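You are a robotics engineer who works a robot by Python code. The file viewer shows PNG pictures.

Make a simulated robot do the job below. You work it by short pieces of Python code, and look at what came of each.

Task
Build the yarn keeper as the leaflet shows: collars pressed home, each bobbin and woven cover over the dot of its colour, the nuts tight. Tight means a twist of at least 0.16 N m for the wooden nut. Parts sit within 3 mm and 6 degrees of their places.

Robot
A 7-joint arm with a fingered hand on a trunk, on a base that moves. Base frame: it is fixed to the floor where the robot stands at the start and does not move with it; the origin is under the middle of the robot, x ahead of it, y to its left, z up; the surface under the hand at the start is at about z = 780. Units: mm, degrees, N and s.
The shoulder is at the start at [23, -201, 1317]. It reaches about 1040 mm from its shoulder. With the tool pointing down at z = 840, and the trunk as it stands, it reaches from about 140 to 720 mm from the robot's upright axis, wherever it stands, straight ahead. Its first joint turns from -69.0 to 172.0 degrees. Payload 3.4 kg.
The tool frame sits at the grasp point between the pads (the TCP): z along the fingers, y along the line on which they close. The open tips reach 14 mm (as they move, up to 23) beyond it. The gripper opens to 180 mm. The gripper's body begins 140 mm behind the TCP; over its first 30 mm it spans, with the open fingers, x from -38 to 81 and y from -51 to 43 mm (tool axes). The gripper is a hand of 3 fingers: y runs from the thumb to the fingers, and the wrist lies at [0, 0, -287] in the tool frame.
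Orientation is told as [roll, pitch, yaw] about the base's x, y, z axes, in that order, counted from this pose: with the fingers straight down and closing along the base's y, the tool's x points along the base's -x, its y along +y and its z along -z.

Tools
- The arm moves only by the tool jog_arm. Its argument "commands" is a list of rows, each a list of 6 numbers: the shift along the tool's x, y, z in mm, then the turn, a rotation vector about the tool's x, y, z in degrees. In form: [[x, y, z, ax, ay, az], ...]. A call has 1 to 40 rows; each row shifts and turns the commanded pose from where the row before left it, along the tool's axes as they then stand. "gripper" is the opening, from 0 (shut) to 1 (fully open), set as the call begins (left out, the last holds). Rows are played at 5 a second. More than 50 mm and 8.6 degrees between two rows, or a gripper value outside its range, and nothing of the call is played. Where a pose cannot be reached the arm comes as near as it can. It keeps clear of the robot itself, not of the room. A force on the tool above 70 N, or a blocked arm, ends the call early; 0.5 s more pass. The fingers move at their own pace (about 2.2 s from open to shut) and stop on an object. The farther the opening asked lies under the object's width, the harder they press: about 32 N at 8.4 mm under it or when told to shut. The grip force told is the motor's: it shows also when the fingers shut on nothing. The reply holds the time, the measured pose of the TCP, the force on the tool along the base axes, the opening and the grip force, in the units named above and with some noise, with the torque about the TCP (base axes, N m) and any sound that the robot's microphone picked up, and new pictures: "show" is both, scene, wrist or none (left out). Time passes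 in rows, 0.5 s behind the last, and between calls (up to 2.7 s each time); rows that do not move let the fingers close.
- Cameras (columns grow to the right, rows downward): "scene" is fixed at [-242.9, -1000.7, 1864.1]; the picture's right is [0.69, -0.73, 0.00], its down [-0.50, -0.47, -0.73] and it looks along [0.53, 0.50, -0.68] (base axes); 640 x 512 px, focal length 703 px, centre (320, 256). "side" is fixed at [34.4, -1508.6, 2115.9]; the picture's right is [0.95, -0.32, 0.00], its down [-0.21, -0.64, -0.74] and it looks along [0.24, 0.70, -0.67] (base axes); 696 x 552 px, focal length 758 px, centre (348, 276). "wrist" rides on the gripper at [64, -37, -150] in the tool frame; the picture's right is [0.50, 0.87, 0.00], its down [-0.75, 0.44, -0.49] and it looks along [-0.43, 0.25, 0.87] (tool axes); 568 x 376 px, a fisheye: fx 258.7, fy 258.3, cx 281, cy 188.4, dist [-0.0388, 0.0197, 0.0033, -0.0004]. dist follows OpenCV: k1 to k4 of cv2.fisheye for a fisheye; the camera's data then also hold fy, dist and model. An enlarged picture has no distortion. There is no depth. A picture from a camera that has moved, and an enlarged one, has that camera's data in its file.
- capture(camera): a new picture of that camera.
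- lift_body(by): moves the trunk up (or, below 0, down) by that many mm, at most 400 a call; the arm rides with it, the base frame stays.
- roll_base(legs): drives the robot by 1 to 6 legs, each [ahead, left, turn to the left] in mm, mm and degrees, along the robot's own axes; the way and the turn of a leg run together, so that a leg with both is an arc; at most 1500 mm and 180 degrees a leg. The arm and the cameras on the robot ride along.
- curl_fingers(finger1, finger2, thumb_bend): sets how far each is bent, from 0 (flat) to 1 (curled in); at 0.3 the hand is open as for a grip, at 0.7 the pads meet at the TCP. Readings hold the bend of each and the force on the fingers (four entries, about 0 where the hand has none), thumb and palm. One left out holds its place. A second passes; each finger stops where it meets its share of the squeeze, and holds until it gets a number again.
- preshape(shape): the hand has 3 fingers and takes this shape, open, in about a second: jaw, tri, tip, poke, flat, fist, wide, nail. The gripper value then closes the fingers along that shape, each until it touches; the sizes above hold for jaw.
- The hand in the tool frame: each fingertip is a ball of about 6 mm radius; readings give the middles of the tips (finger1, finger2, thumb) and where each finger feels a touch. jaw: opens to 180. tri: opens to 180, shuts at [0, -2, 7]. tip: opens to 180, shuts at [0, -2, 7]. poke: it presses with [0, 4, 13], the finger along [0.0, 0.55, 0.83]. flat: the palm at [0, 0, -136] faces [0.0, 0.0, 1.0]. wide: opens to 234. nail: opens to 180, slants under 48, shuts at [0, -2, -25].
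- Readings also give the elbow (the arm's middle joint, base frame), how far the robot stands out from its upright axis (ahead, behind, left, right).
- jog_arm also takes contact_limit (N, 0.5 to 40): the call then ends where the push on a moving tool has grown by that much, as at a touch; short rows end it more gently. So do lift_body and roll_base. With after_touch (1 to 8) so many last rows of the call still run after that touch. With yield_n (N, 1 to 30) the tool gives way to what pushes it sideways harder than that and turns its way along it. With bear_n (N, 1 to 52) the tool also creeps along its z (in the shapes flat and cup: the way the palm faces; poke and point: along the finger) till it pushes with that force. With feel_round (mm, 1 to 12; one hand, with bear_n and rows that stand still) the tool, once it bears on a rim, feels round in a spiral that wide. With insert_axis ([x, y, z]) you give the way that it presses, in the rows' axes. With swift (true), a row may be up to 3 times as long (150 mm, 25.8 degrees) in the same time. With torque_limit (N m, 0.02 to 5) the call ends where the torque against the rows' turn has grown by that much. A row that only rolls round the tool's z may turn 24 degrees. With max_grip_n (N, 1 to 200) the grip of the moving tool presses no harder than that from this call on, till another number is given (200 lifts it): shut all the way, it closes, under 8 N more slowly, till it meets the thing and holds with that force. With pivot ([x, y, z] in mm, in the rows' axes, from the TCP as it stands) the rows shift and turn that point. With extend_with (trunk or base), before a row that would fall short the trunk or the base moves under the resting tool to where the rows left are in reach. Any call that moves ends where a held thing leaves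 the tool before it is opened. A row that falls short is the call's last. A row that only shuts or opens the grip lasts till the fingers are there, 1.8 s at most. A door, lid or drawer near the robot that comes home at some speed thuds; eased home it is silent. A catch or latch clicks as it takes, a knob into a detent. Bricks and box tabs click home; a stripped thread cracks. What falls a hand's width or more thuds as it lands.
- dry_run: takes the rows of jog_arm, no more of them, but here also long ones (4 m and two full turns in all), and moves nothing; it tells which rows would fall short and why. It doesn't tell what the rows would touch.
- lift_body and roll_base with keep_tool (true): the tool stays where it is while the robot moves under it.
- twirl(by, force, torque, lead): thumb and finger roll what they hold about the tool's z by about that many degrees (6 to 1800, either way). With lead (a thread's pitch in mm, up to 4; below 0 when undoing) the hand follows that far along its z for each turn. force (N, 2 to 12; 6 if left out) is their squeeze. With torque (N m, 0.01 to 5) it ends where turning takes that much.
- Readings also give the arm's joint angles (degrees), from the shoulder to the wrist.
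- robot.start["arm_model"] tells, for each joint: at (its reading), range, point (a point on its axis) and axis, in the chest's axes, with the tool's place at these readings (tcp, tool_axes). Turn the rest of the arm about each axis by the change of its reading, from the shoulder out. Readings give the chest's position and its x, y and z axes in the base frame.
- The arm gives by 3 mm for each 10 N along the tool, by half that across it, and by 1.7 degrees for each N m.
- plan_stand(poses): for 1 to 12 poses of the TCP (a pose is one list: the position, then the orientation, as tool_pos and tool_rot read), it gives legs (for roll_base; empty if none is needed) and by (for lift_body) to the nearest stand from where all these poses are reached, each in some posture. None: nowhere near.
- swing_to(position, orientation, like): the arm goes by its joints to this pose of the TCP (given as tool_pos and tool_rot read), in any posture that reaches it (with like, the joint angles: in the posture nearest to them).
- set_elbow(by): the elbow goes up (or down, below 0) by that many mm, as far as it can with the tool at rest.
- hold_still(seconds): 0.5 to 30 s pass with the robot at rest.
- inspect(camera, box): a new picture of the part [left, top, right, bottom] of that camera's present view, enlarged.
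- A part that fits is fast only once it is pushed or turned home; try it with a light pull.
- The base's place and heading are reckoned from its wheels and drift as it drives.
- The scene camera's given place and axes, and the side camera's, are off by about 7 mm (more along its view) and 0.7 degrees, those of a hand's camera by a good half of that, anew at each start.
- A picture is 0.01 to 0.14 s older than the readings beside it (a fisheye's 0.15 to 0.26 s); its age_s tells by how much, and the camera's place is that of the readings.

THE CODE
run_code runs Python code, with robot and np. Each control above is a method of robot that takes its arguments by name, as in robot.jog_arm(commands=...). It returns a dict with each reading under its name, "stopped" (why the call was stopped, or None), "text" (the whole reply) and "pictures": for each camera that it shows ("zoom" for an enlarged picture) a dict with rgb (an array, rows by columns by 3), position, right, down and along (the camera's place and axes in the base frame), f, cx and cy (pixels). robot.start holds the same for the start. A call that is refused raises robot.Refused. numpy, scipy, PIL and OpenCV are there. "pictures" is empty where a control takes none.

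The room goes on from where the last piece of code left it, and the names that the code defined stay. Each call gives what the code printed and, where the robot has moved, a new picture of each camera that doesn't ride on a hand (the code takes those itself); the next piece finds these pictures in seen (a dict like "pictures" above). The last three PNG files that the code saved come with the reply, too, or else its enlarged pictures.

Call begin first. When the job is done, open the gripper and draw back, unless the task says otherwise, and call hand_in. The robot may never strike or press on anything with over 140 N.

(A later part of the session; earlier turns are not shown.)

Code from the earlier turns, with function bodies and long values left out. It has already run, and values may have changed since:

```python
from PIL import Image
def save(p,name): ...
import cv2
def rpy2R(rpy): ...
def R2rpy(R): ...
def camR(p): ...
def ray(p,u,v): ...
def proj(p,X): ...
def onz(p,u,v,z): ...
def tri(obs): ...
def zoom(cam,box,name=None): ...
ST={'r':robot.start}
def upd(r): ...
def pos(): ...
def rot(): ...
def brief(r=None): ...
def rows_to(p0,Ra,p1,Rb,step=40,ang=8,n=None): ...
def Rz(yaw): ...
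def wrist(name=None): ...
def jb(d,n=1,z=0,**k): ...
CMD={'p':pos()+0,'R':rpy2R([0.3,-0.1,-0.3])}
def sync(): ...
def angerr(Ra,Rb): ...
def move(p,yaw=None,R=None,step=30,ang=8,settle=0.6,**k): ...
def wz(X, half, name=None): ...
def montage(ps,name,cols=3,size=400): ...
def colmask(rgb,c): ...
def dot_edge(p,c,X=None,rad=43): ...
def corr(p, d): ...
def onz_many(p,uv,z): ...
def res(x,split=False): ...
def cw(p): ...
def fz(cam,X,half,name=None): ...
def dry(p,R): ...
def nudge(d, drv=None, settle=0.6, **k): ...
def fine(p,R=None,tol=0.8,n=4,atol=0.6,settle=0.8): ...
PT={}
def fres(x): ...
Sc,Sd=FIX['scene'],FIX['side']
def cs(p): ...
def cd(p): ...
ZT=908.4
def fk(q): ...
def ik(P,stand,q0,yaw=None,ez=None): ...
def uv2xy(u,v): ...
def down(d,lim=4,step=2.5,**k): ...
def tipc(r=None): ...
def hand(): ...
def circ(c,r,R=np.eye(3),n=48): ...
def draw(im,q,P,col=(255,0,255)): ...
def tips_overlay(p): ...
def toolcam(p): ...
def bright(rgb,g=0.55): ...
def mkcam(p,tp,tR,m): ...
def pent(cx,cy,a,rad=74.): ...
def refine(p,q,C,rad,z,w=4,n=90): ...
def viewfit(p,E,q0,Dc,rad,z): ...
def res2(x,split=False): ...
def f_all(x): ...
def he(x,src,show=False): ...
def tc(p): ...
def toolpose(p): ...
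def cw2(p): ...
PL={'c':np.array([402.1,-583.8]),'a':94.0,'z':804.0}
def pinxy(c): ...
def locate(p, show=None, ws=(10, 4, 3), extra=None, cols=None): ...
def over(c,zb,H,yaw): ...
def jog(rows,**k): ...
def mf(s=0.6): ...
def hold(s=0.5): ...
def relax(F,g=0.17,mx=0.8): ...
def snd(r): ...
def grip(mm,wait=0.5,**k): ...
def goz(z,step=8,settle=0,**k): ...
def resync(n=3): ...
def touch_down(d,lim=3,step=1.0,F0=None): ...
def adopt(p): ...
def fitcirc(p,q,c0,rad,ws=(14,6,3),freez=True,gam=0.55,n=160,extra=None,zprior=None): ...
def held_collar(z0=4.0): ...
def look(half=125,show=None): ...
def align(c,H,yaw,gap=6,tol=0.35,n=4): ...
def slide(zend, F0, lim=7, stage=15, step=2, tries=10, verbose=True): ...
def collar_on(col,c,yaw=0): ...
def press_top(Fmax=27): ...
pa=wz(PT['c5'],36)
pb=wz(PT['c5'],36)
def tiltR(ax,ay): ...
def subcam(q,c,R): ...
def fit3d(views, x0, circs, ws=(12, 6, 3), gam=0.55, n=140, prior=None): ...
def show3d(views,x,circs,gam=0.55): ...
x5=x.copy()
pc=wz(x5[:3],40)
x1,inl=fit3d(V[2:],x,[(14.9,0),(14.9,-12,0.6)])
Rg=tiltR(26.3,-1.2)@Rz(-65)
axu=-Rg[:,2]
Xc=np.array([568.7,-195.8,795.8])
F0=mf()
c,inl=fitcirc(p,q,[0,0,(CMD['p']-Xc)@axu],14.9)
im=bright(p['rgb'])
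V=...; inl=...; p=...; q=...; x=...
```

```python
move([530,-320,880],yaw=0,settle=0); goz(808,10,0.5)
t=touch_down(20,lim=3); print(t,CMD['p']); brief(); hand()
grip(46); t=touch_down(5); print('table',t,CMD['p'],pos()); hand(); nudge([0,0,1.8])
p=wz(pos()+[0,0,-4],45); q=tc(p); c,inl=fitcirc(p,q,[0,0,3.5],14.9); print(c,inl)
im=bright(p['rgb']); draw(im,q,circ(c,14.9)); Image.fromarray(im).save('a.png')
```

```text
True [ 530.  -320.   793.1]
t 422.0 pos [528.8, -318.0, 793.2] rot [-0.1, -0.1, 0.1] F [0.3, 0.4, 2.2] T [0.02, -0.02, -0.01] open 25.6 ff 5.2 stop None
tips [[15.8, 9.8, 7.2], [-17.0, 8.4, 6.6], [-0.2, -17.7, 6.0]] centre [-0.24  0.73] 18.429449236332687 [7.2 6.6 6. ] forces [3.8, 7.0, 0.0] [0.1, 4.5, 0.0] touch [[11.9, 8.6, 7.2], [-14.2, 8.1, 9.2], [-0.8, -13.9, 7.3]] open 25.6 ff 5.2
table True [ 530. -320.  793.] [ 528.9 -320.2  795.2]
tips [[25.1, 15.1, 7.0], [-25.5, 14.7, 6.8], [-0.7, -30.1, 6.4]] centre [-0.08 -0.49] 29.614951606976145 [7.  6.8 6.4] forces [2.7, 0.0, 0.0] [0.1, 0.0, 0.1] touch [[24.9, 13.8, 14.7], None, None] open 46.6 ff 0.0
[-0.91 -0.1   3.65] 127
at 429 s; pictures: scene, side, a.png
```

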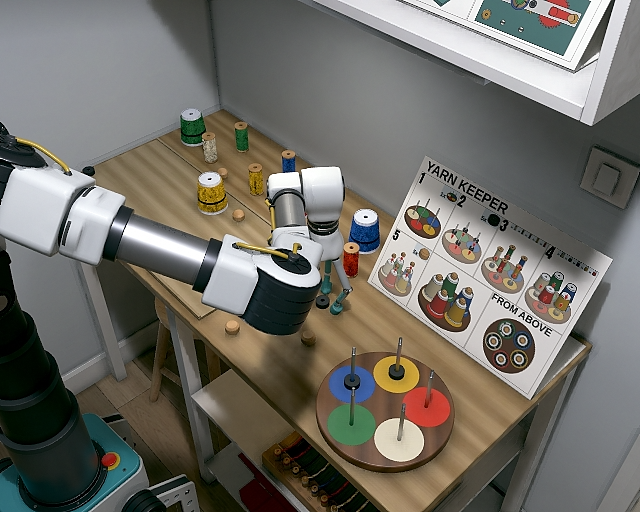

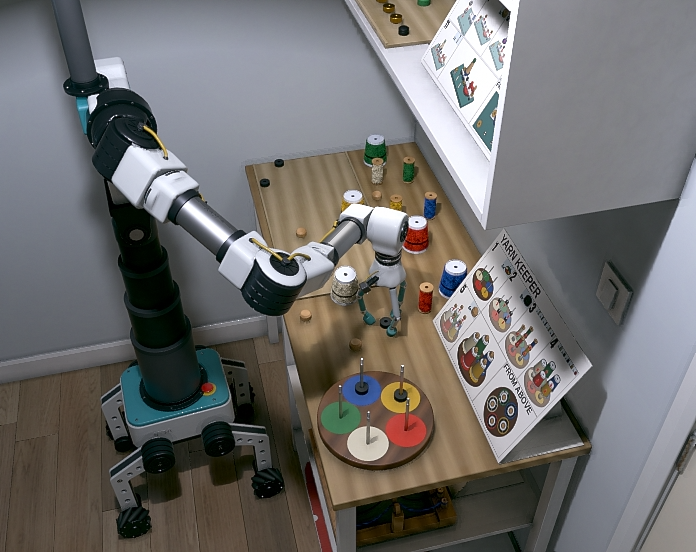

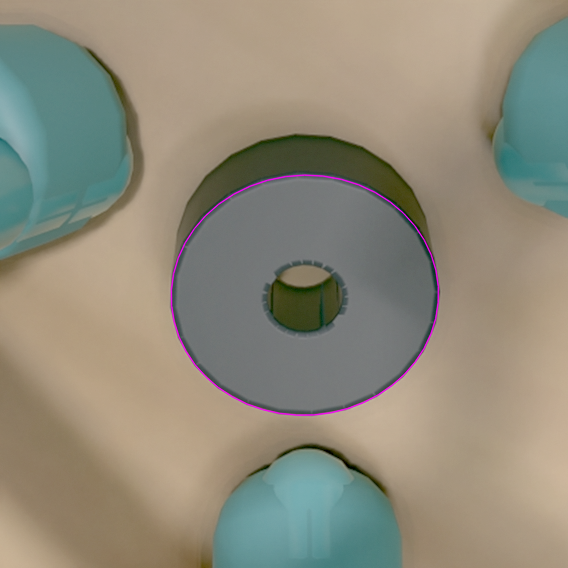

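```python
r=grip(0,0.8,max_grip_n=15); hand()
goz(810,4); goz(950,20)
move([*pinxy('red'),945],yaw=-70,settle=1.0); brief(); hand(); print(ST['r']['joint angles'])
c,im=held_collar(); Image.fromarray(im).save('a.png')
if np.linalg.norm(c[:2]-tipc()[0])<2.0 and 1.5<c[2]<6: print(collar_on('red',c,-70))
a=fz('scene',np.r_[PL['c'],830],70,'b.png')
```

```text
tips [[15.2, 9.0, 6.7], [-16.8, 10.7, 7.1], [0.2, -14.6, 6.2]] centre [-1.17  2.84] 17.493187418809146 [6.7 7.1 6.2] forces [9.0, 10.3, 0.1] [0.0, 9.3, 0.0] touch [[11.9, 7.6, 7.2], [-13.1, 7.4, 6.9], [-1.1, -12.2, 5.7]] open 25.7 ff 9.9
t 438.6 pos [446.5, -638.3, 944.7] rot [-0.1, 0.1, -69.8] F [0.0, -0.8, 0.3] T [0.03, 0.0, -0.01] open 25.6 ff 15.0 stop None
tips [[15.0, 10.1, 6.7], [-15.4, 10.7, 7.4], [0.0, -15.1, 6.5]] centre [-0.36  2.18] 17.283700399335338 [6.7 7.4 6.5] forces [13.1, 16.3, 0.0] [0.0, 11.9, 0.0] touch [[11.9, 8.1, 7.2], [-14.1, 8.6, 7.4], [-0.9, -11.0, 6.0]] open 25.6 ff 15.0
[57.4, 84.6, -65.5, 92.9, 86.3, -81.7, -12.3]
collar in hand [-0.38  2.71  1.4 ] 43 tips [-0.36  2.18]
at 439 s; pictures: scene, side, a.png, b.png
```

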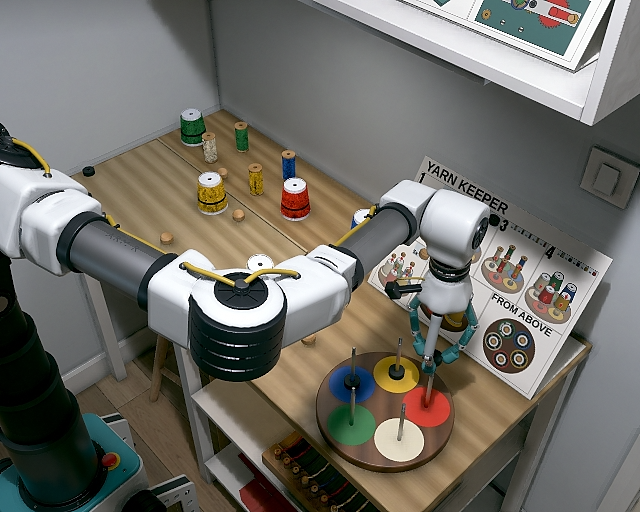

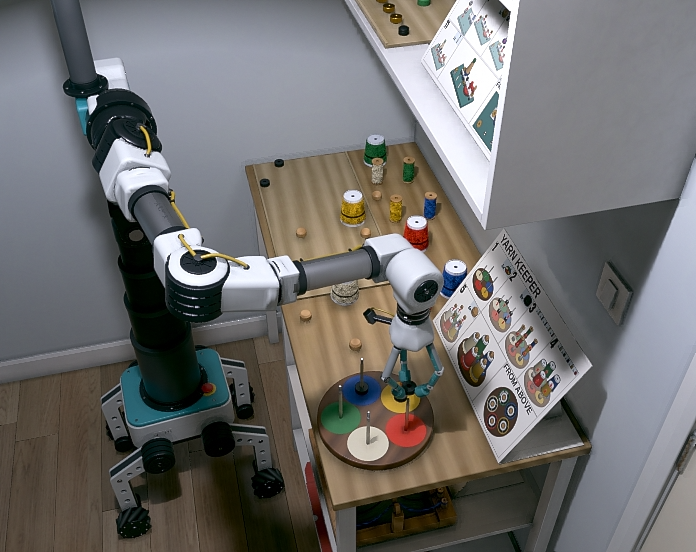

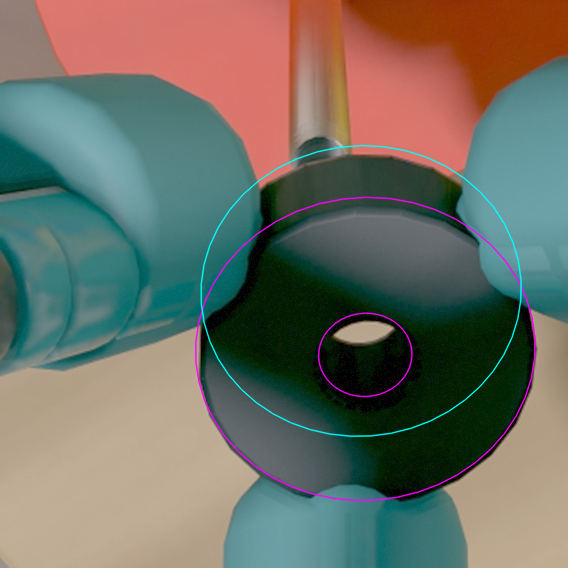

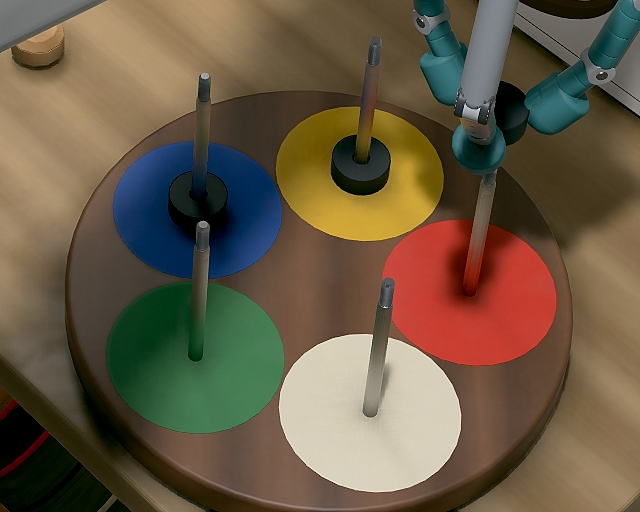

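```python
def held_collar(z0=3.5):
    p=wz(pos()+[0,0,-6],38); q=tc(p); c0=tipc()[0]; V=[(p,q)]; best=None
    cc=[(14.9,0),(14.9,11.7,0.7)]
    for dx in (-1,0,1):
        for dy in (-0.8,0.8):
            x,inl=fit3d(V,[c0[0]+0.87*dx+0.5*dy,c0[1]-0.5*dx+0.87*dy,z0,0,0],cc,ws=(10,6,3),prior=[0.02,0.02,0.1,0.03,0.03])
            if best is None or inl>best[1]: best=(x,inl)
    x,inl=best; print('collar in hand',x,inl,'tips',c0)
    return x,show3d(V,x,[(14.9,0),(14.9,11.7),(4.1,0),(4.1,11.7)])
x,im=held_collar(); Image.fromarray(im).save('a.png')
```

```text
collar in hand [-1.5   3.56  2.73  1.72  0.11] 138 tips [-0.36  2.18]
at 439 s; pictures: a.png
```

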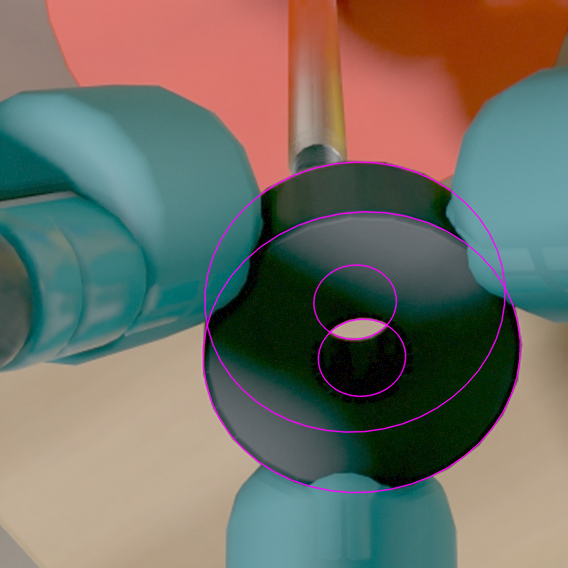

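```python
def cH(x): return x[:3]+tiltR(*x[3:5])@np.array([0,0,12.])-[0,0,12]
print(collar_on('red',cH(x),-70))
a=fz('scene',np.r_[PL['c'],830],70,'b.png')
```

```text
align err [ 1.53  3.13 15.96] tilt [-0.11  0.13] x [-0.02  1.38  1.04] 498
 align err [ 0.39 -0.44 -0.35] tilt [-0.09  0.1 ] x [-0.08  1.15  0.6 ] 481
 align err [ 0.45 -0.41 -0.3 ] tilt [-0.08  0.1 ] x [-0.07  1.17  0.6 ] 483
 align err [-0.2  -0.06  0.35] tilt [-0.09  0.11] x [-1.18  1.46  0.86] 485
 slide [(914.5, [0.3, -0.0, -0.2], False), (912.1, [0.1, -0.3, -0.2], False)]
 slide [(897.1, [0.5, 0.1, -0.4], False)]
 slide [(882.1, [1.2, -0.6, -0.5], False), (867.1, [0.4, 0.6, 0.1], False), (852.1, [0.7, 0.8, -0.1], False), (837.1, [1.3, -0.4, 0.7], False), (822.7, [0.9, -0.8, -0.1], False)]
bottom True [ 446.6  -640.38  817.9 ] [0.23 0.36 0.39]
press: touch z 831.3 [(6.1, 830.2), (11.7, 830.1), (16.7, 830.4), (21.7, 830.4), (24.8, 829.5), (27.8, 829.6)] touch [[9.9, 4.1, 13.9], [-9.7, 5.3, 14.1], None]
True
at 501 s; pictures: scene, side, b.png
```

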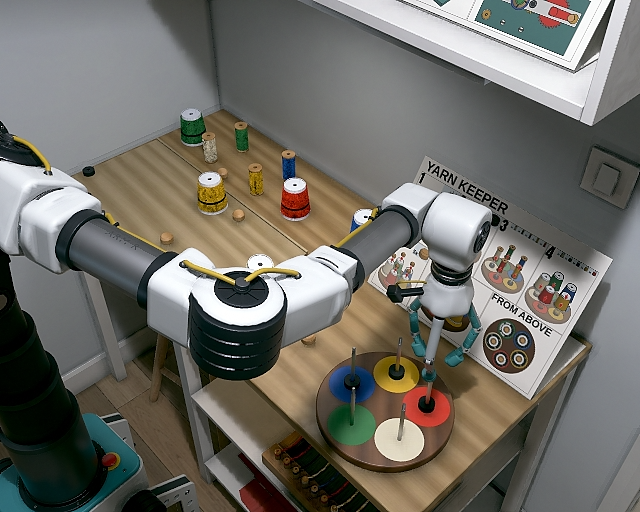

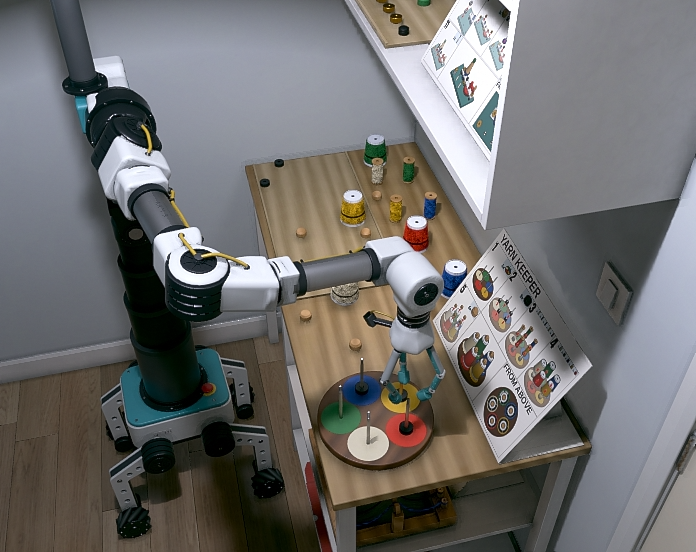

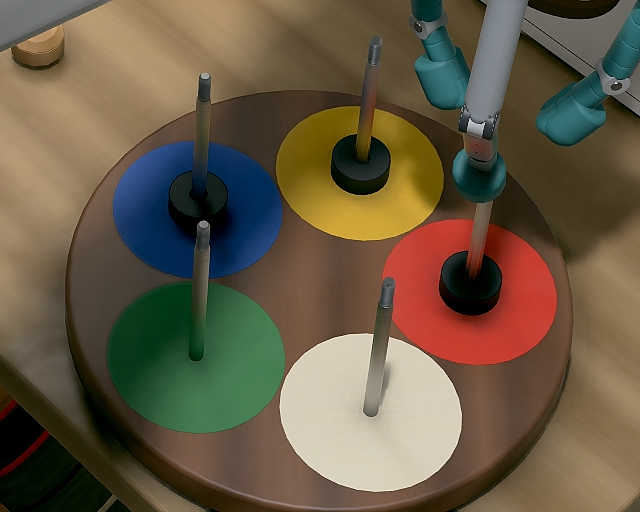

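```python
move([430,-300,950],yaw=-35,settle=0)
move([420,200,950],yaw=-35,gripper=56/180,settle=0.5); resync()
print(dry([392,340,803],Rz(-35)))
move([392,337,855],yaw=-35,step=20,settle=1.0); brief(); print(ST['r']['joint angles'],ST['r']['stands out'])
pa=wz([392,338,800],40); 
def find_flat(p,X0,rad,z,spread=4,gam=0.55):
    q=cw2(p); best=None
    for dx in (-spread,0,spread):
        for dy in (-spread,0,spread):
            c,inl=fitcirc(p,q,[X0[0]+dx,X0[1]+dy,z],rad,ws=(16,8,3),freez=False,gam=gam,n=100)
            if best is None or inl>best[1]: best=(c,inl)
    im=bright(p['rgb'],gam); draw(im,q,circ(best[0],rad)); print('found',*best)
    return best[0],im
X,im=find_flat(pa,[392,338],14.9,800); Image.fromarray(im).save('a.png')
pw=wz(PT['c1'],70,'b.png')
```

```text
OFF [ 7.3 -1.  -3. ]
every row is in reach
fingertips at the last pose, as now bent (base frame): [[376.0, 372.0, 796.0], [425.0, 338.0, 797.0], [371.0, 313.0, 796.0]]
t 512.3 pos [389.4, 339.8, 857.0] rot [0.1, -0.1, -34.7] F [-0.9, -0.2, -0.6] T [0.0, 0.01, 0.02] open 54.0 ff 0.0 stop None
[64.3, -22.3, -94.0, 72.8, 64.8, -88.8, 40.9] [468.0, 287.0, 411.0, 277.0]
found [391.33 338.78 800.  ] 96
at 512 s; pictures: scene, side, a.png, b.png
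```

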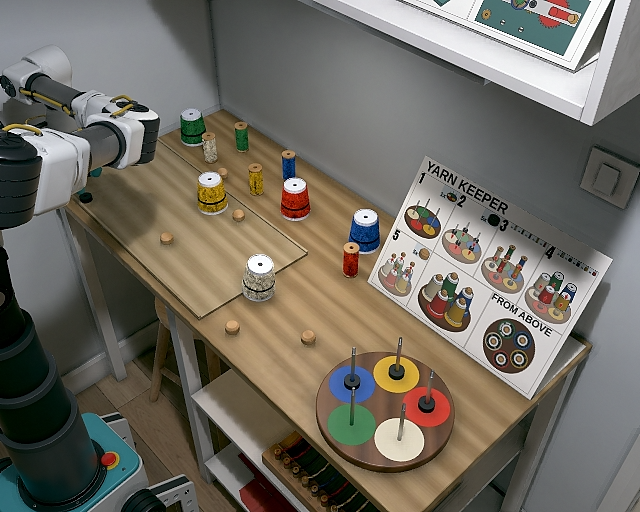

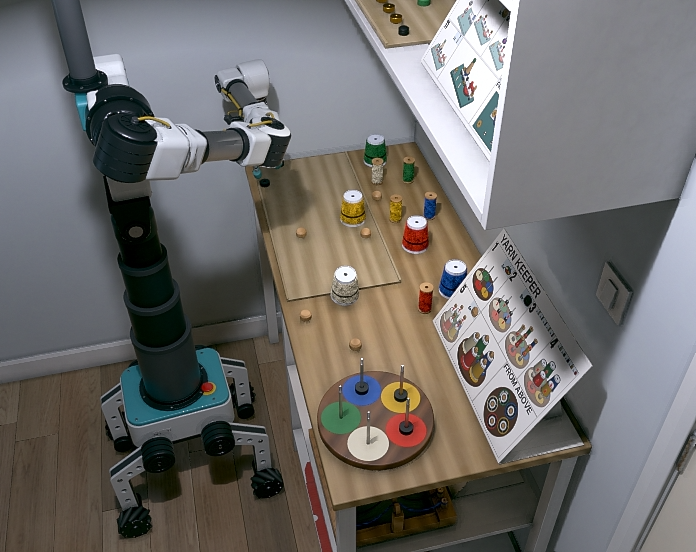

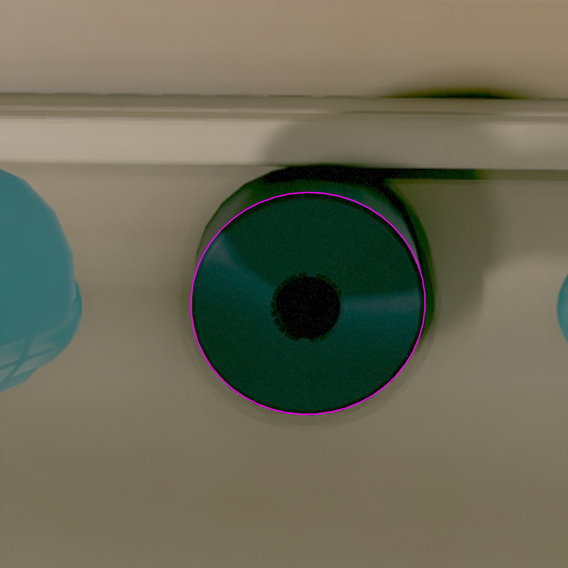

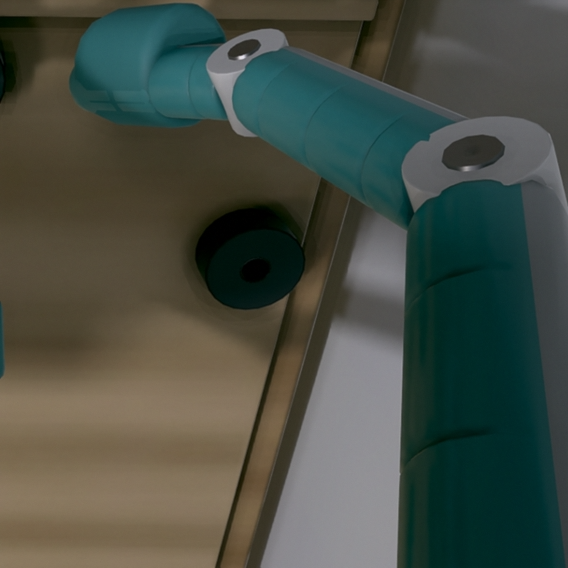

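```python
adopt(pa); X=X.copy()
move([X[0]+2,X[1],825],yaw=-35,step=8,settle=0.5); grip(44); goz(812,4,0.5); brief()
t=touch_down(14); print(t,CMD['p']); brief(); hand()
nudge([0,0,1.8])
p=wz(pos()+[0,0,-4],45); q=tc(p); c,inl=fitcirc(p,q,[0,0,CMD['p'][2]-800],14.9); print(c,inl)
im=bright(p['rgb']); draw(im,q,circ(c,14.9)); Image.fromarray(im).save('a.png')
```

```text
t 517.8 pos [394.8, 338.2, 811.1] rot [0.0, -0.1, -35.2] F [-0.9, 0.7, -0.6] T [-0.01, -0.01, 0.03] open 43.9 ff 0.0 stop None
True [393.33 338.78 803.5 ]
t 521.6 pos [394.3, 336.7, 803.7] rot [0.1, -0.1, -35.2] F [2.5, -0.5, 2.1] T [0.02, -0.04, 0.05] open 42.6 ff 0.1 stop None
tips [[24.4, 14.2, 7.1], [-24.5, 13.7, 6.7], [-0.2, -28.3, 7.9]] centre [ 0.09 -0.1 ] 28.201078164939396 [7.1 6.7 7.9] forces [1.4, 0.1, 0.1] [0.0, 1.2, 0.0] touch [[30.6, 13.0, 10.8], None, [4.0, -32.8, 12.0]] open 42.6 ff 0.1
[ 1.1   0.63 10.4 ] 122
at 523 s; pictures: scene, side, a.png
```

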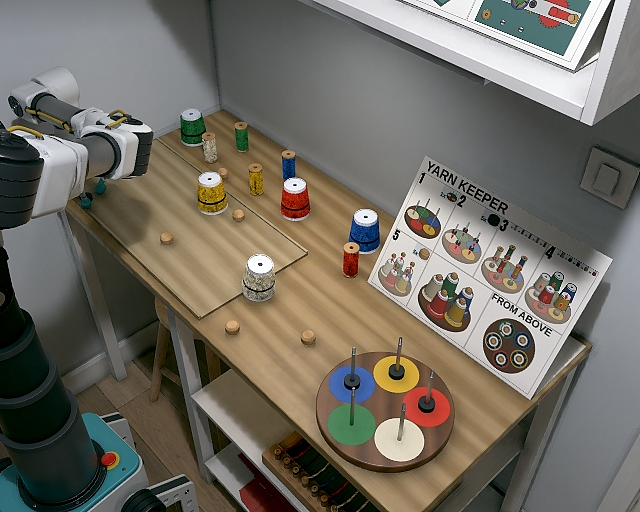

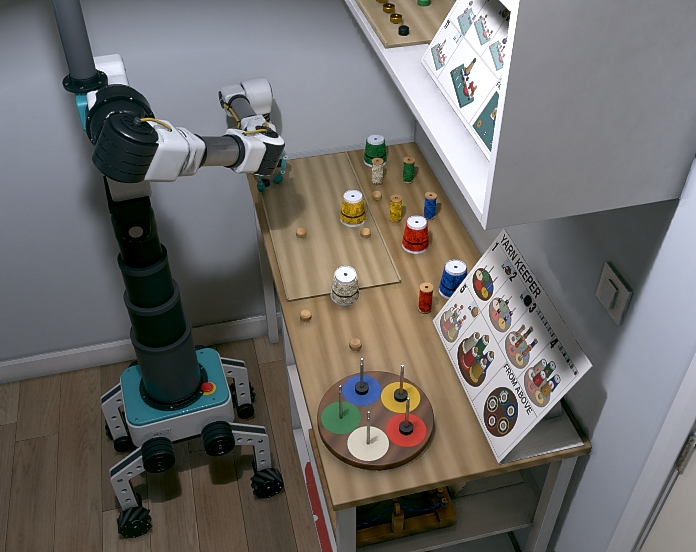

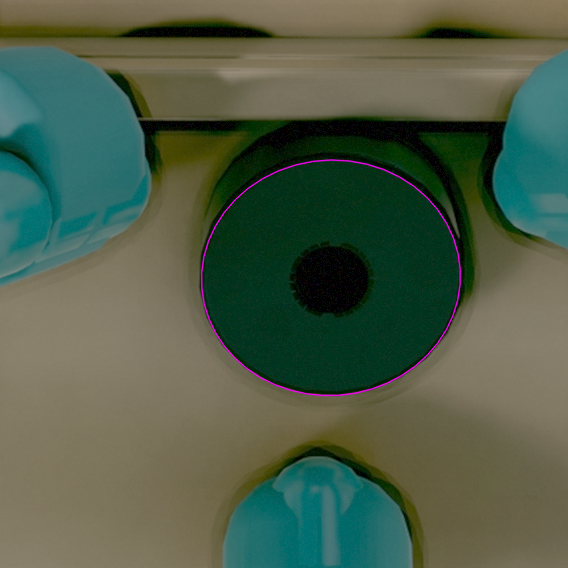

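```python
r=jog([[0,0,0.75,0,0,0]]*2+[[0]*6],gripper=0,max_grip_n=15); hold(1.2); hand(); brief()
assert 20<ST['r']['opening']<32
goz(820,4); move([420,250,900],step=20,settle=0); goz(950,20)
move([430,-300,950],yaw=-70,settle=0.5); resync()
move([*pinxy('white'),945],yaw=-130,settle=1.0); brief(); hand(); print(ST['r']['joint angles'])
x,im=held_collar(); Image.fromarray(im).save('a.png')
```

```text
tips [[16.5, 10.0, 6.8], [-13.7, 7.8, 7.7], [0.2, -17.7, 6.9]] centre [ 2.06 -0.15] 17.65003113741882 [6.8 7.7 6.9] forces [10.1, 8.8, 0.1] [0.0, 9.2, 0.1] touch [[13.6, 8.4, 7.6], [-9.9, 7.1, 7.2], [1.6, -13.4, 7.3]] open 25.7 ff 10.6
t 525.5 pos [394.6, 338.2, 804.5] rot [0.1, -0.1, -35.3] F [0.4, 1.1, -0.3] T [0.0, -0.01, -0.02] open 25.7 ff 10.6 stop None
t 540.9 pos [365.7, -643.5, 945.5] rot [0.0, 0.2, -130.0] F [0.2, 0.7, -0.4] T [-0.01, 0.01, -0.03] open 26.3 ff 14.7 stop None
tips [[17.6, 10.2, 7.0], [-12.7, 9.2, 5.0], [-0.2, -16.5, 5.9]] centre [2.74 0.82] 17.569558680152298 [7.  5.  5.9] forces [16.6, 12.1, 0.0] [0.0, 12.6, 0.1] touch [[13.9, 7.3, 7.0], [-9.8, 7.9, 5.6], [1.0, -14.0, 5.8]] open 26.3 ff 14.7
[56.3, 97.4, -72.0, 104.9, 89.6, -73.2, 48.3]
collar in hand [ 2.08  0.55  3.96  1.26 -0.19] 131 tips [2.74 0.82]
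at 541 s; pictures: scene, side, a.png
```

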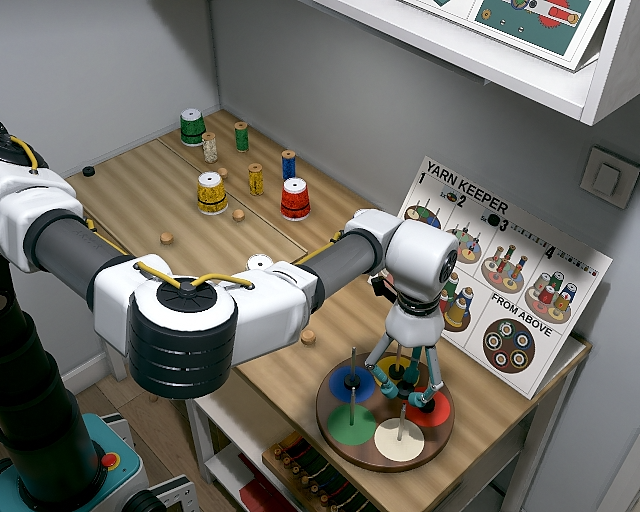

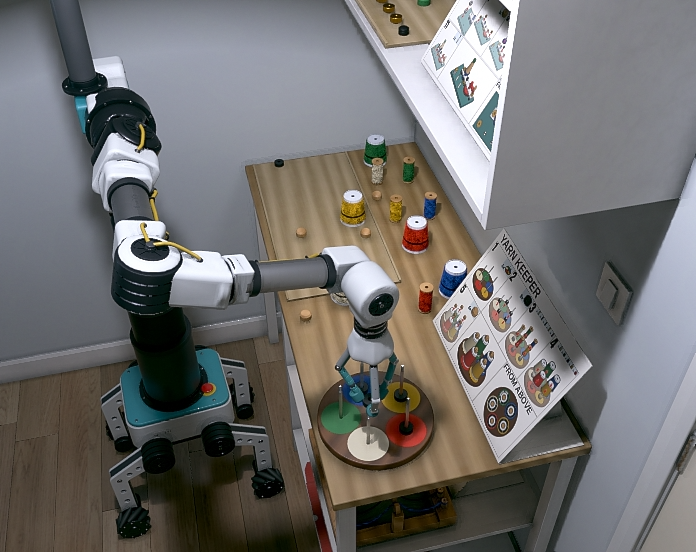

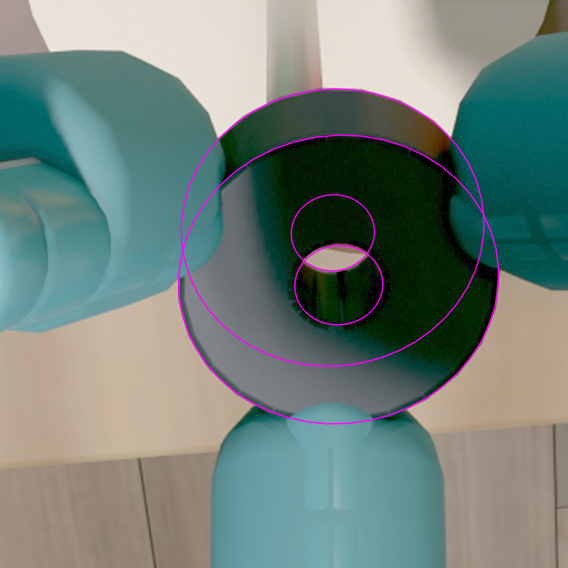

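```python
def press_top(Fmax=27,H=None):
    grip(44); goz(837,5)
    if H is not None: nudge(CMD['R']@np.array([H[0],H[1],0]),settle=0)
    grip(11); F0=mf()
    touch_down(14,F0=F0); z0=pos()[2]; out=[]
    for i in range(12):
        r=jog([list(CMD['R'].T@np.array([0,0,-1.]))+[0,0,0]]*(3 if i<3 else 2)); F=mf(0.5)-F0
        out.append((float(round(F[2],1)),float(pos()[2])))
        if snd(r): print(snd(r))
        if F[2]>Fmax: break
    print('press: touch z',z0,out,'touch',ST['r'].get('touch'))
    goz(840,4); grip(36); goz(945,15,0.5)
def collar_on(col,c,yaw=0):
    H=c+[0,0,12]
    if not align(col,H,yaw): print('not aligned'); return False
    F0=mf(); zt=ZT+H[2]
    if not slide(zt-11,F0,lim=5,step=1.0,tries=0): return False
    if not slide(zt-26,F0,lim=7,step=1.0): return False
    if not slide(PL['z']+H[2]+4,F0): return False
    t=touch_down(8,lim=4,F0=F0); print('bottom',t,CMD['p'],mf()-F0)
    nudge([0,0,0.7],settle=0)
    press_top(H=H); return True
print(collar_on('white',cH(x),-130))
a=fz('scene',np.r_[PL['c'],830],70,'b.png')
```

```text
align err [ 4.28  4.82 14.58] tilt [0.06 0.1 ] x [-0.23  0.26  0.66] 476
 align err [-3.43 -0.56 -0.62] tilt [-0.1   0.05] x [0.06 0.19 0.82] 474
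 align err [-0.03 -0.41  0.05] tilt [-0.09  0.06] x [-0.58  0.08  0.38] 470
 align err [-0.02 -0.7   0.81] tilt [-0.09  0.04] x [-0.47  0.08  0.35] 478
 slide [(915.4, [0.2, -0.1, -0.2], False), (913.4, [0.0, 0.3, 0.0], False)]
 slide [(898.4, [0.6, 0.3, 0.2], False)]
 slide [(883.4, [-0.0, -0.0, -0.0], False), (868.4, [0.4, -0.0, 0.2], False), (853.4, [1.1, -0.5, 0.2], False), (838.4, [0.0, -0.4, -0.0], False), (824.0, [0.3, -0.4, 0.1], False)]
bottom True [ 361.63 -647.93  819.3 ] [ 0.89 -1.    2.87]
press: touch z 830.7 [(5.5, 830.5), (12.4, 830.3), (16.8, 830.4), (20.9, 830.0), (24.9, 829.8), (27.8, 830.3)] touch [[9.7, 6.1, 14.9], [-10.0, 4.9, 15.2], [-0.4, -13.7, 14.6]]
True
at 602 s; pictures: scene, side, b.png
```

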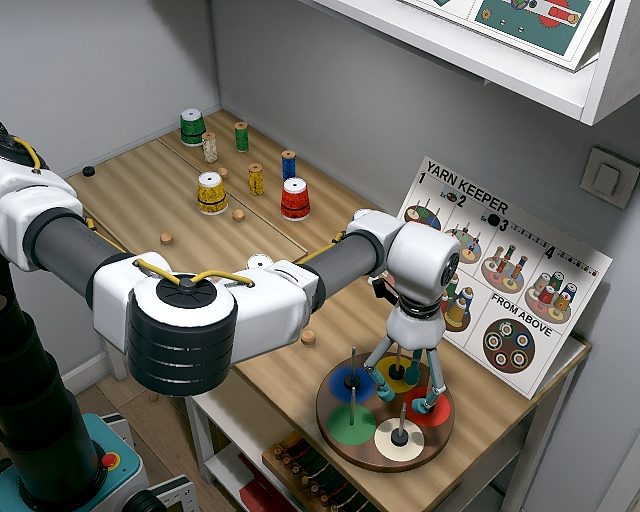

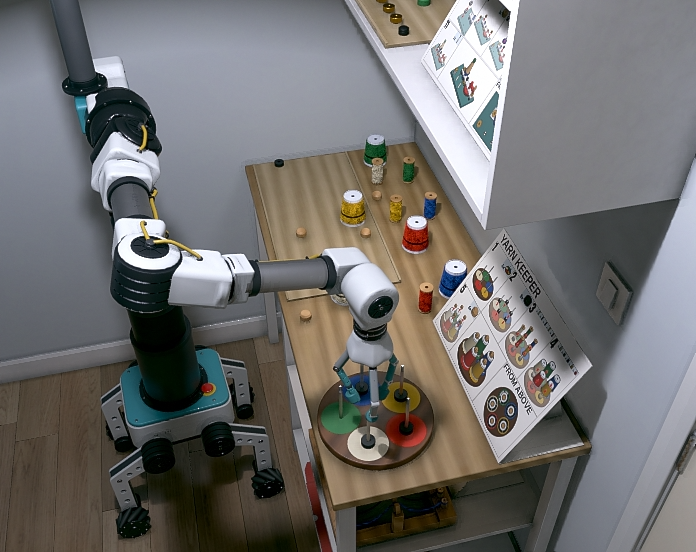

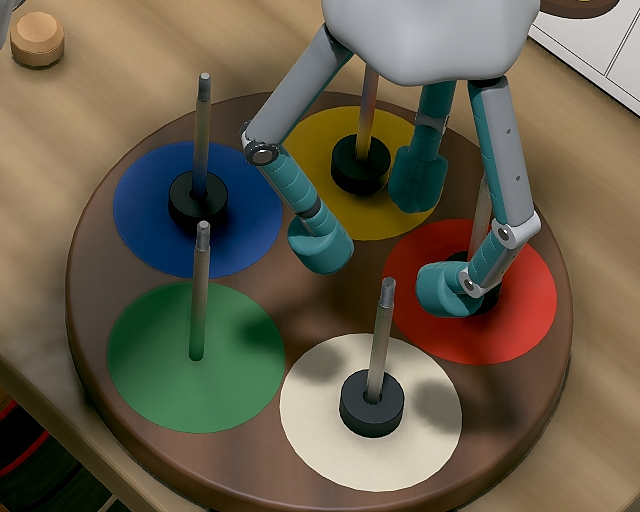

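```python
def xy2uv(p): a=np.radians(5.4); return np.array([p[0]*np.cos(a)-p[1]*np.sin(a),p[0]*np.sin(a)+p[1]*np.cos(a)])
for px in ((209,10),(215,60),(219,100)):
    o,d=ray(Sc,*px); 
    for vw in (510,520):
        t=(vw-xy2uv(o)[1])/xy2uv(d)[1]; X=o+t*d; print(px,vw,xy2uv(X),X[2])
goz(975,15); move([330,-400,975],yaw=-30,gripper=50/180,settle=0.5)
r=upd(robot.lift_body(by=-70,keep_tool=True)); print(r['text']); resync()
w=wrist('a.png'); zoom('side',[40,300,360,552],'b.png')
```

```text
(209, 10) 510 [860.13 510.  ] 1074.6655943774242
(209, 10) 520 [866.69 520.  ] 1069.506944682391
(215, 60) 510 [862.92 510.  ] 931.2587613361151
(215, 60) 520 [869.49 520.  ] 925.15725000023
(219, 100) 510 [862.63 510.  ] 806.0663770375388
(219, 100) 520 [869.21 520.  ] 799.141759198438
clock: 608.0
tool_pos: [330.7, -401.5, 978.4]
tool_rot: [0.1, 0.0, -30.1]
ft_force: [-0.2, -0.4, 0.4]
wrist_torque: [0.0, -0.02, 0.02]
opening: 47.9
finger_force: 0.0
shape: jaw
bend: [0.59, 0.59, 0.59]
finger forces: [0.0, 0.0, 0.0, 0.1, 0.1, 0.0]
fingertips: [[27.1, 14.4, 7.4], [-26.6, 16.4, 6.3], [0.3, -32.0, 8.0]]
joint angles: [60.6, 98.4, -56.4, 143.7, 94.4, -88.1, -13.4]
elbow: [11.9, -585.2, 1281.2]
trunk travel left (down, up): [-355.0, 187.0]
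robot x, y, heading: [3.2, -0.6, -0.1]
stands out: [407.0, 288.0, 269.0, 669.0]
chest position: [12.4, -6.4, 1248.1]
chest axes: [[0.9994, 0.0002, -0.035], [0.0, 1.0, 0.0059], [0.035, -0.0058, 0.9994]]
at 608 s; pictures: scene, side, a.png, b.png
```

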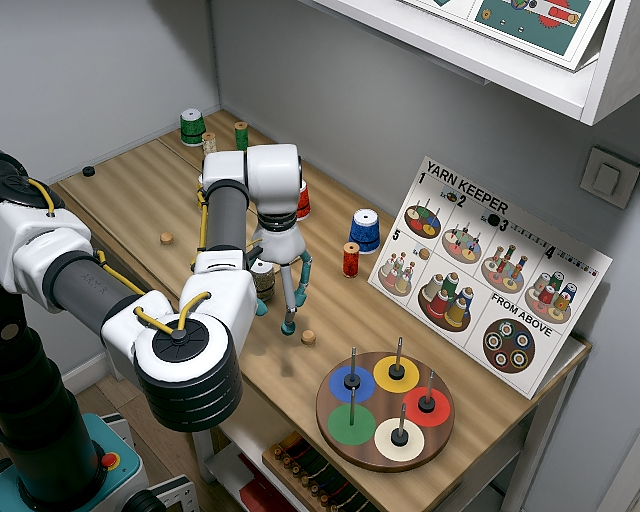

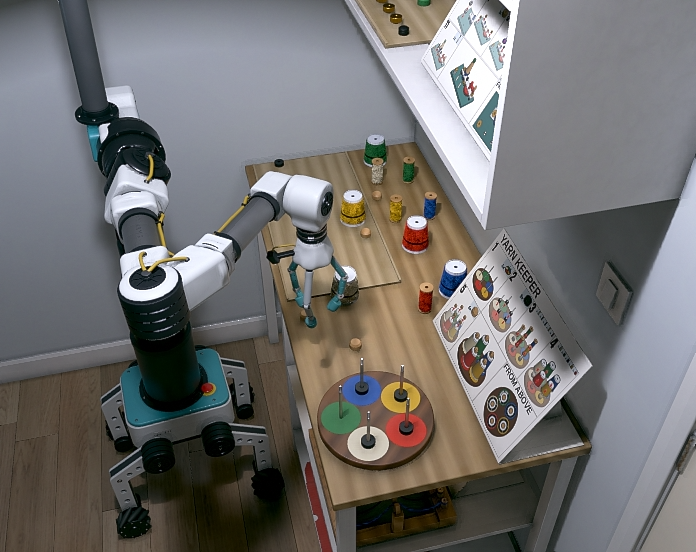

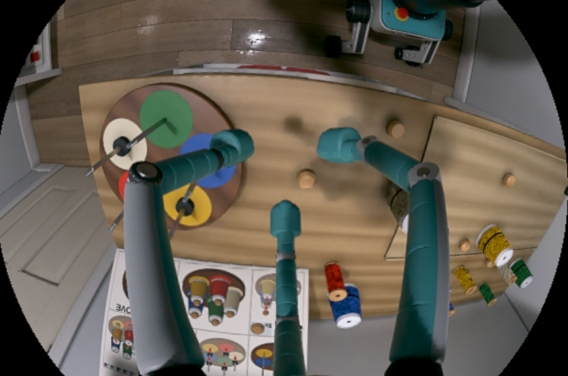

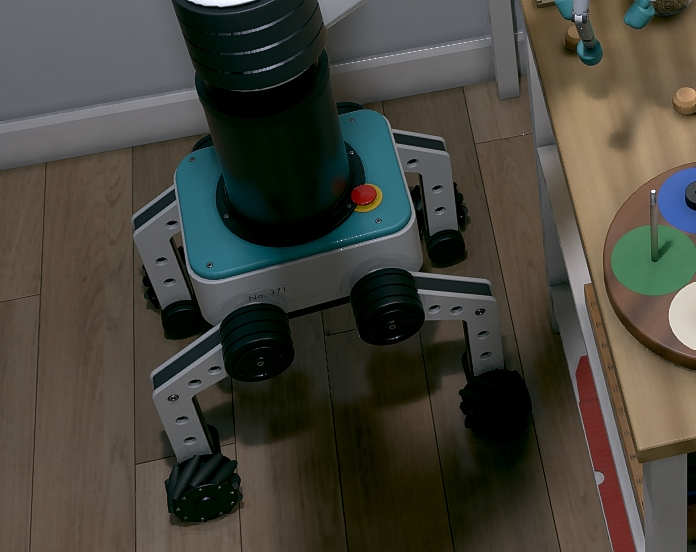

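```python
def roll(legs,**k):
    r=upd(robot.roll_base(legs=[[float(a) for a in l] for l in legs],**k)); sync()
    print('base',r['robot x, y, heading'],'out',r['stands out'],'stop',r['stopped'],snd(r)); return r
r=roll([[-125,0,0]])
if not r['stopped']: r=roll([[0,0,42]])
if not r['stopped']: r=roll([[0,0,42.7]])
brief(); print(ST['r']['elbow'],ST['r']['chest position'])
```

```text
base [-123.3, -0.6, 0.3] out [406.0, 288.0, 269.0, 669.0] stop None []
base [-124.4, 1.1, 42.4] out [407.0, 285.0, 271.0, 669.0] stop None []
base [-126.9, -1.7, 84.7] out [408.0, 283.0, 258.0, 669.0] stop None []
t 614.4 pos [303.8, 293.6, 978.1] rot [0.1, 0.2, 54.8] F [-0.7, -0.2, 0.0] T [0.01, -0.01, -0.01] open 48.0 ff 0.1 stop None
[460.4, -38.8, 1279.7] [-117.8, 11.3, 1249.5]
at 614 s; pictures: scene, side
```

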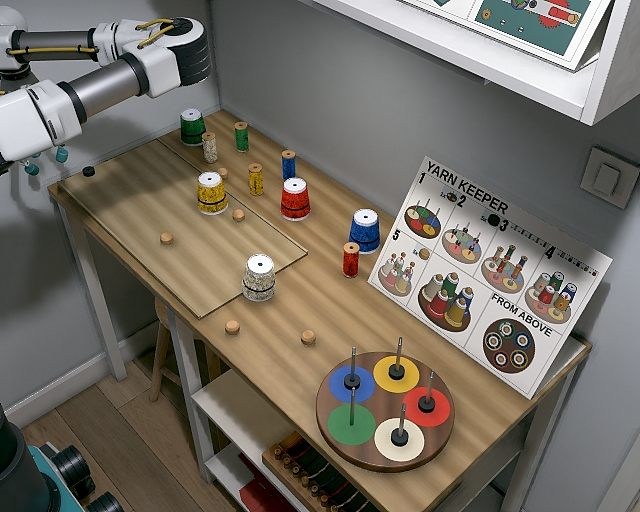

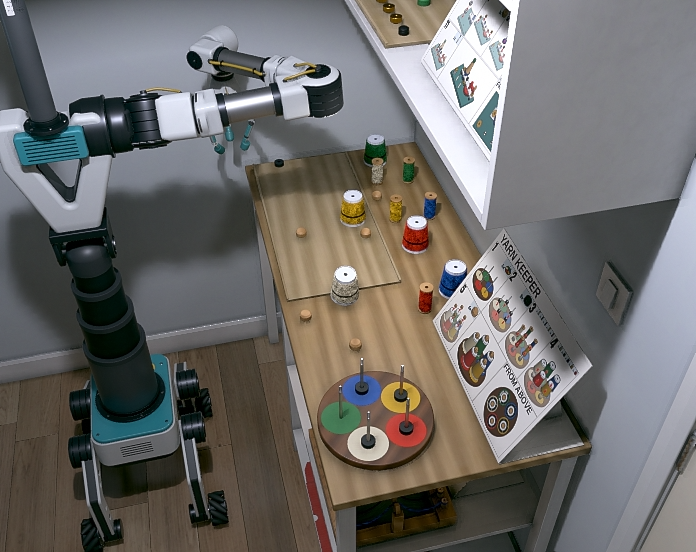

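```python
r=roll([[0,-115,0]]); brief()
move([520,260,975],yaw=30,gripper=1.0,settle=1.0); brief(); print(ST['r']['joint angles'],ST['r']['elbow'],ST['r']['stands out'])
def wbox(b,name=None):
    p=zoom('wrist',b,name); p['tp']=pos(); p['tR']=rot(); return p
def mark(p,names):
    q=cw2(p); im=p['rgb'].copy()
    for n in names:
        u,v=proj(q,PT[n]); 
        if 0<u<im.shape[1] and 0<v<im.shape[0]: cv2.drawMarker(im,(int(u),int(v)),(255,0,255),cv2.MARKER_CROSS,8,1)
    return im
pa=wbox([130,20,440,330]); Image.fromarray(cv2.resize(mark(pa,['c1','gcov','gbob','wbob','bbob','ybob','ycov','n3','n4','n5']),None,fx=1.5,fy=1.5)).save('a.png')
```

```text
base [-10.9, -10.0, 84.4] out [407.0, 281.0, 258.0, 674.0] stop None []
t 616.5 pos [417.0, 282.5, 981.7] rot [-0.1, -0.1, 54.7] F [-0.2, -1.0, 0.8] T [0.0, -0.05, -0.01] open 48.0 ff 0.1 stop None
OFF [ 7.5 -1.3 -5.4]
t 618.9 pos [527.5, 258.7, 969.6] rot [0.5, 0.1, 30.0] F [-0.5, 0.4, 0.1] T [0.03, 0.0, 0.01] open 179.7 ff 0.1 stop None
[58.1, 108.7, -60.1, 134.4, 95.2, -80.8, -7.3] [560.0, -108.3, 1316.2] [415.0, 281.0, 259.0, 667.0]
at 619 s; pictures: scene, side, a.png
```

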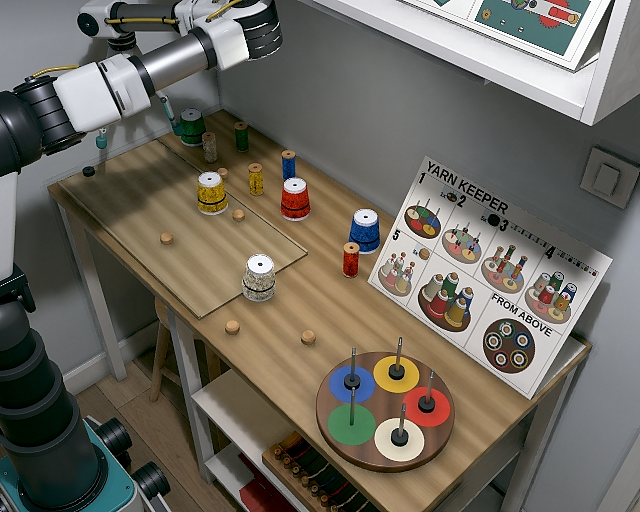

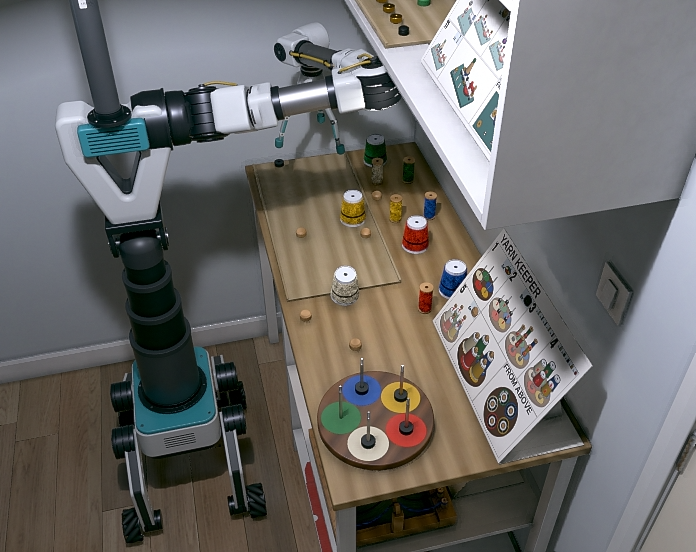

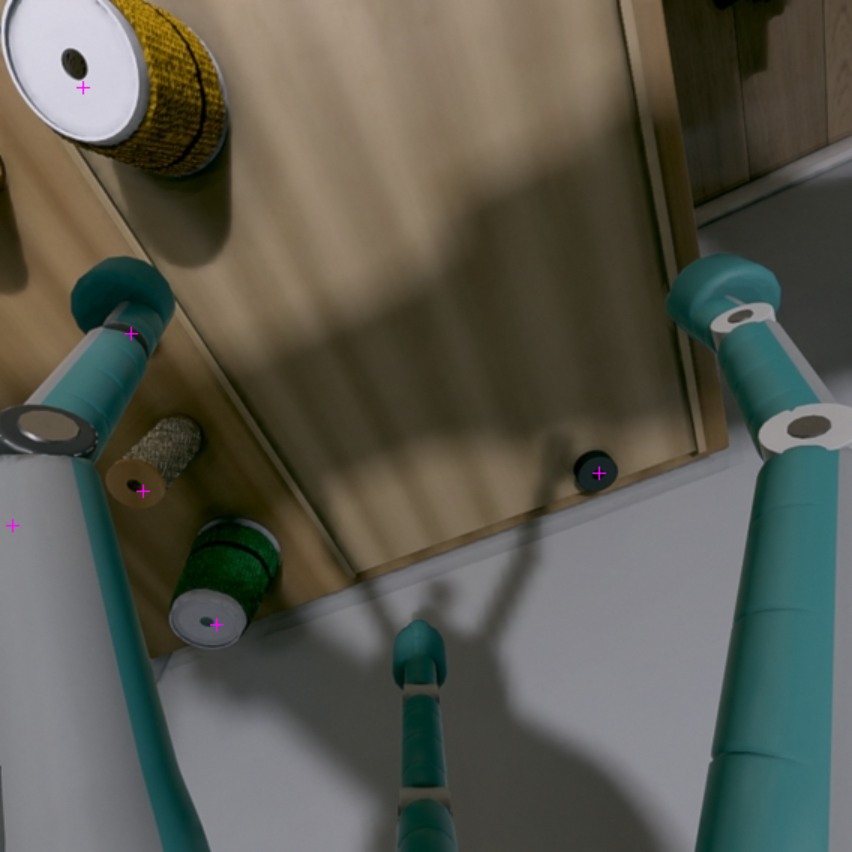

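```python
def st(): 
    r=ST['r']; print('q',r['joint angles'],'elbow',r['elbow'],'out',r['stands out'],'chest z',r['chest position'][2])
r=upd(robot.set_elbow(by=-90)); print(r['stopped']); st()
r=upd(robot.lift_body(by=-50,keep_tool=True)); print(r['stopped']); hold(1.0); st(); brief(); resync()
q=cw2(pa)
for n,uv in dict(ycov=(74,64),wbob=(135,486),gcov=(207,622),c1=(597,475)).items():
    print(n,onz(q,uv[0]/1.5,uv[1]/1.5,PT[n][2]+1)-PT[n])
```

```text
None
q [97.2, 106.2, -88.1, 134.0, 93.2, -95.2, -7.5] elbow [562.8, -110.0, 1225.1] out [415.0, 280.0, 260.0, 655.0] chest z 1231.4
None
q [100.7, 106.6, -79.5, 134.2, 99.8, -102.4, -6.9] elbow [561.7, -98.1, 1179.2] out [416.0, 280.0, 259.0, 658.0] chest z 1181.7
t 623.5 pos [522.1, 259.4, 971.9] rot [0.4, -0.1, 30.0] F [-0.3, 0.9, 0.1] T [-0.01, 0.01, -0.03] open 179.7 ff 0.0 stop None
ycov [-2.84 -6.91  1.  ]
wbob [ 0.39 -5.91  1.  ]
gcov [ 3.57 -6.03  1.  ]
c1 [ 1.56 -0.5   1.  ]
at 624 s; pictures: scene, side
```

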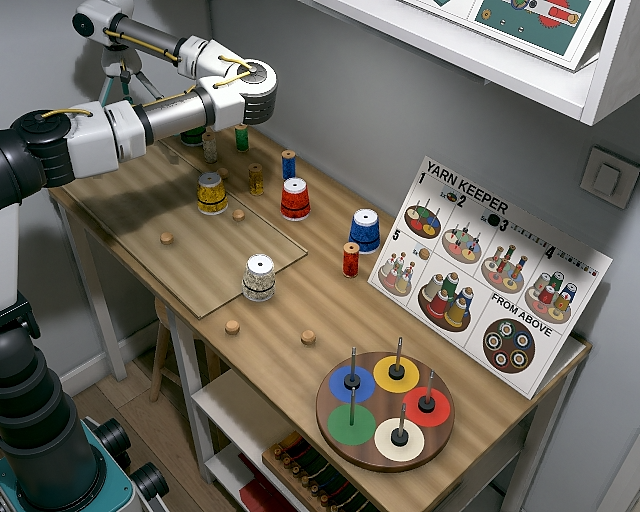

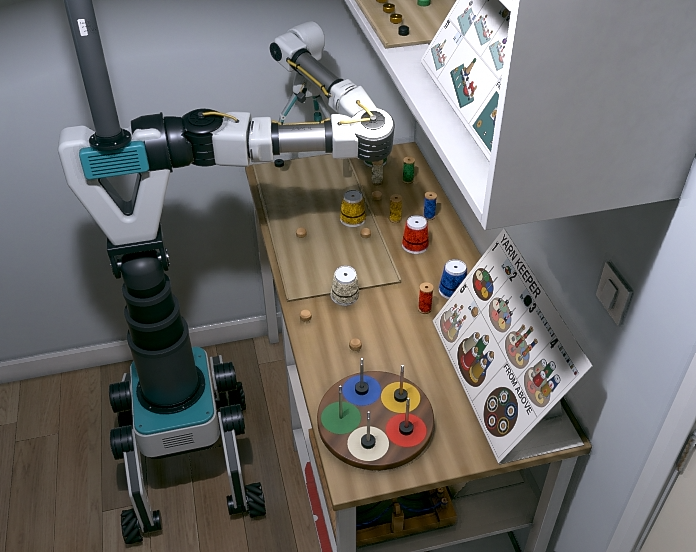

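```python
OFFB=np.array([0.5,-6,0])
X0=PT['wbob']+OFFB
move([X0[0]-30,X0[1],950],yaw=30,gripper=60/180,settle=0.5); st(); resync()
move([X0[0],X0[1],910],yaw=30,step=15,settle=1.0); st(); brief()
pa=wz(X0-[0,0,15],45)
move([X0[0],X0[1],910],yaw=-70,step=15,settle=1.0); st(); brief()
pb=wz(X0-[0,0,15],45)
Image.fromarray(np.hstack([bright(pa['rgb'],0.7),bright(pb['rgb'],0.7)])).save('a.png')
```

```text
q [96.6, 106.9, -80.8, 108.6, 92.7, -100.3, -33.6] elbow [564.0, -101.3, 1177.2] out [392.0, 280.0, 259.0, 727.0] chest z 1175.5
q [93.8, 106.4, -84.9, 103.3, 90.8, -93.5, -38.0] elbow [563.1, -95.8, 1180.0] out [394.0, 280.0, 259.0, 757.0] chest z 1175.5
t 628.2 pos [720.4, 241.5, 911.0] rot [0.0, -0.1, 29.8] F [-0.4, 0.1, -0.1] T [-0.03, 0.03, 0.02] open 59.5 ff 0.0 stop None
q [94.5, 106.3, -85.5, 103.6, 90.4, -93.8, 61.9] elbow [561.8, -94.4, 1178.2] out [398.0, 280.0, 259.0, 773.0] chest z 1175.6
t 632.2 pos [720.1, 241.6, 910.9] rot [0.3, -0.2, -70.1] F [0.3, 0.8, 0.1] T [0.02, -0.01, -0.01] open 59.5 ff 0.1 stop None
at 632 s; pictures: scene, side, a.png
```

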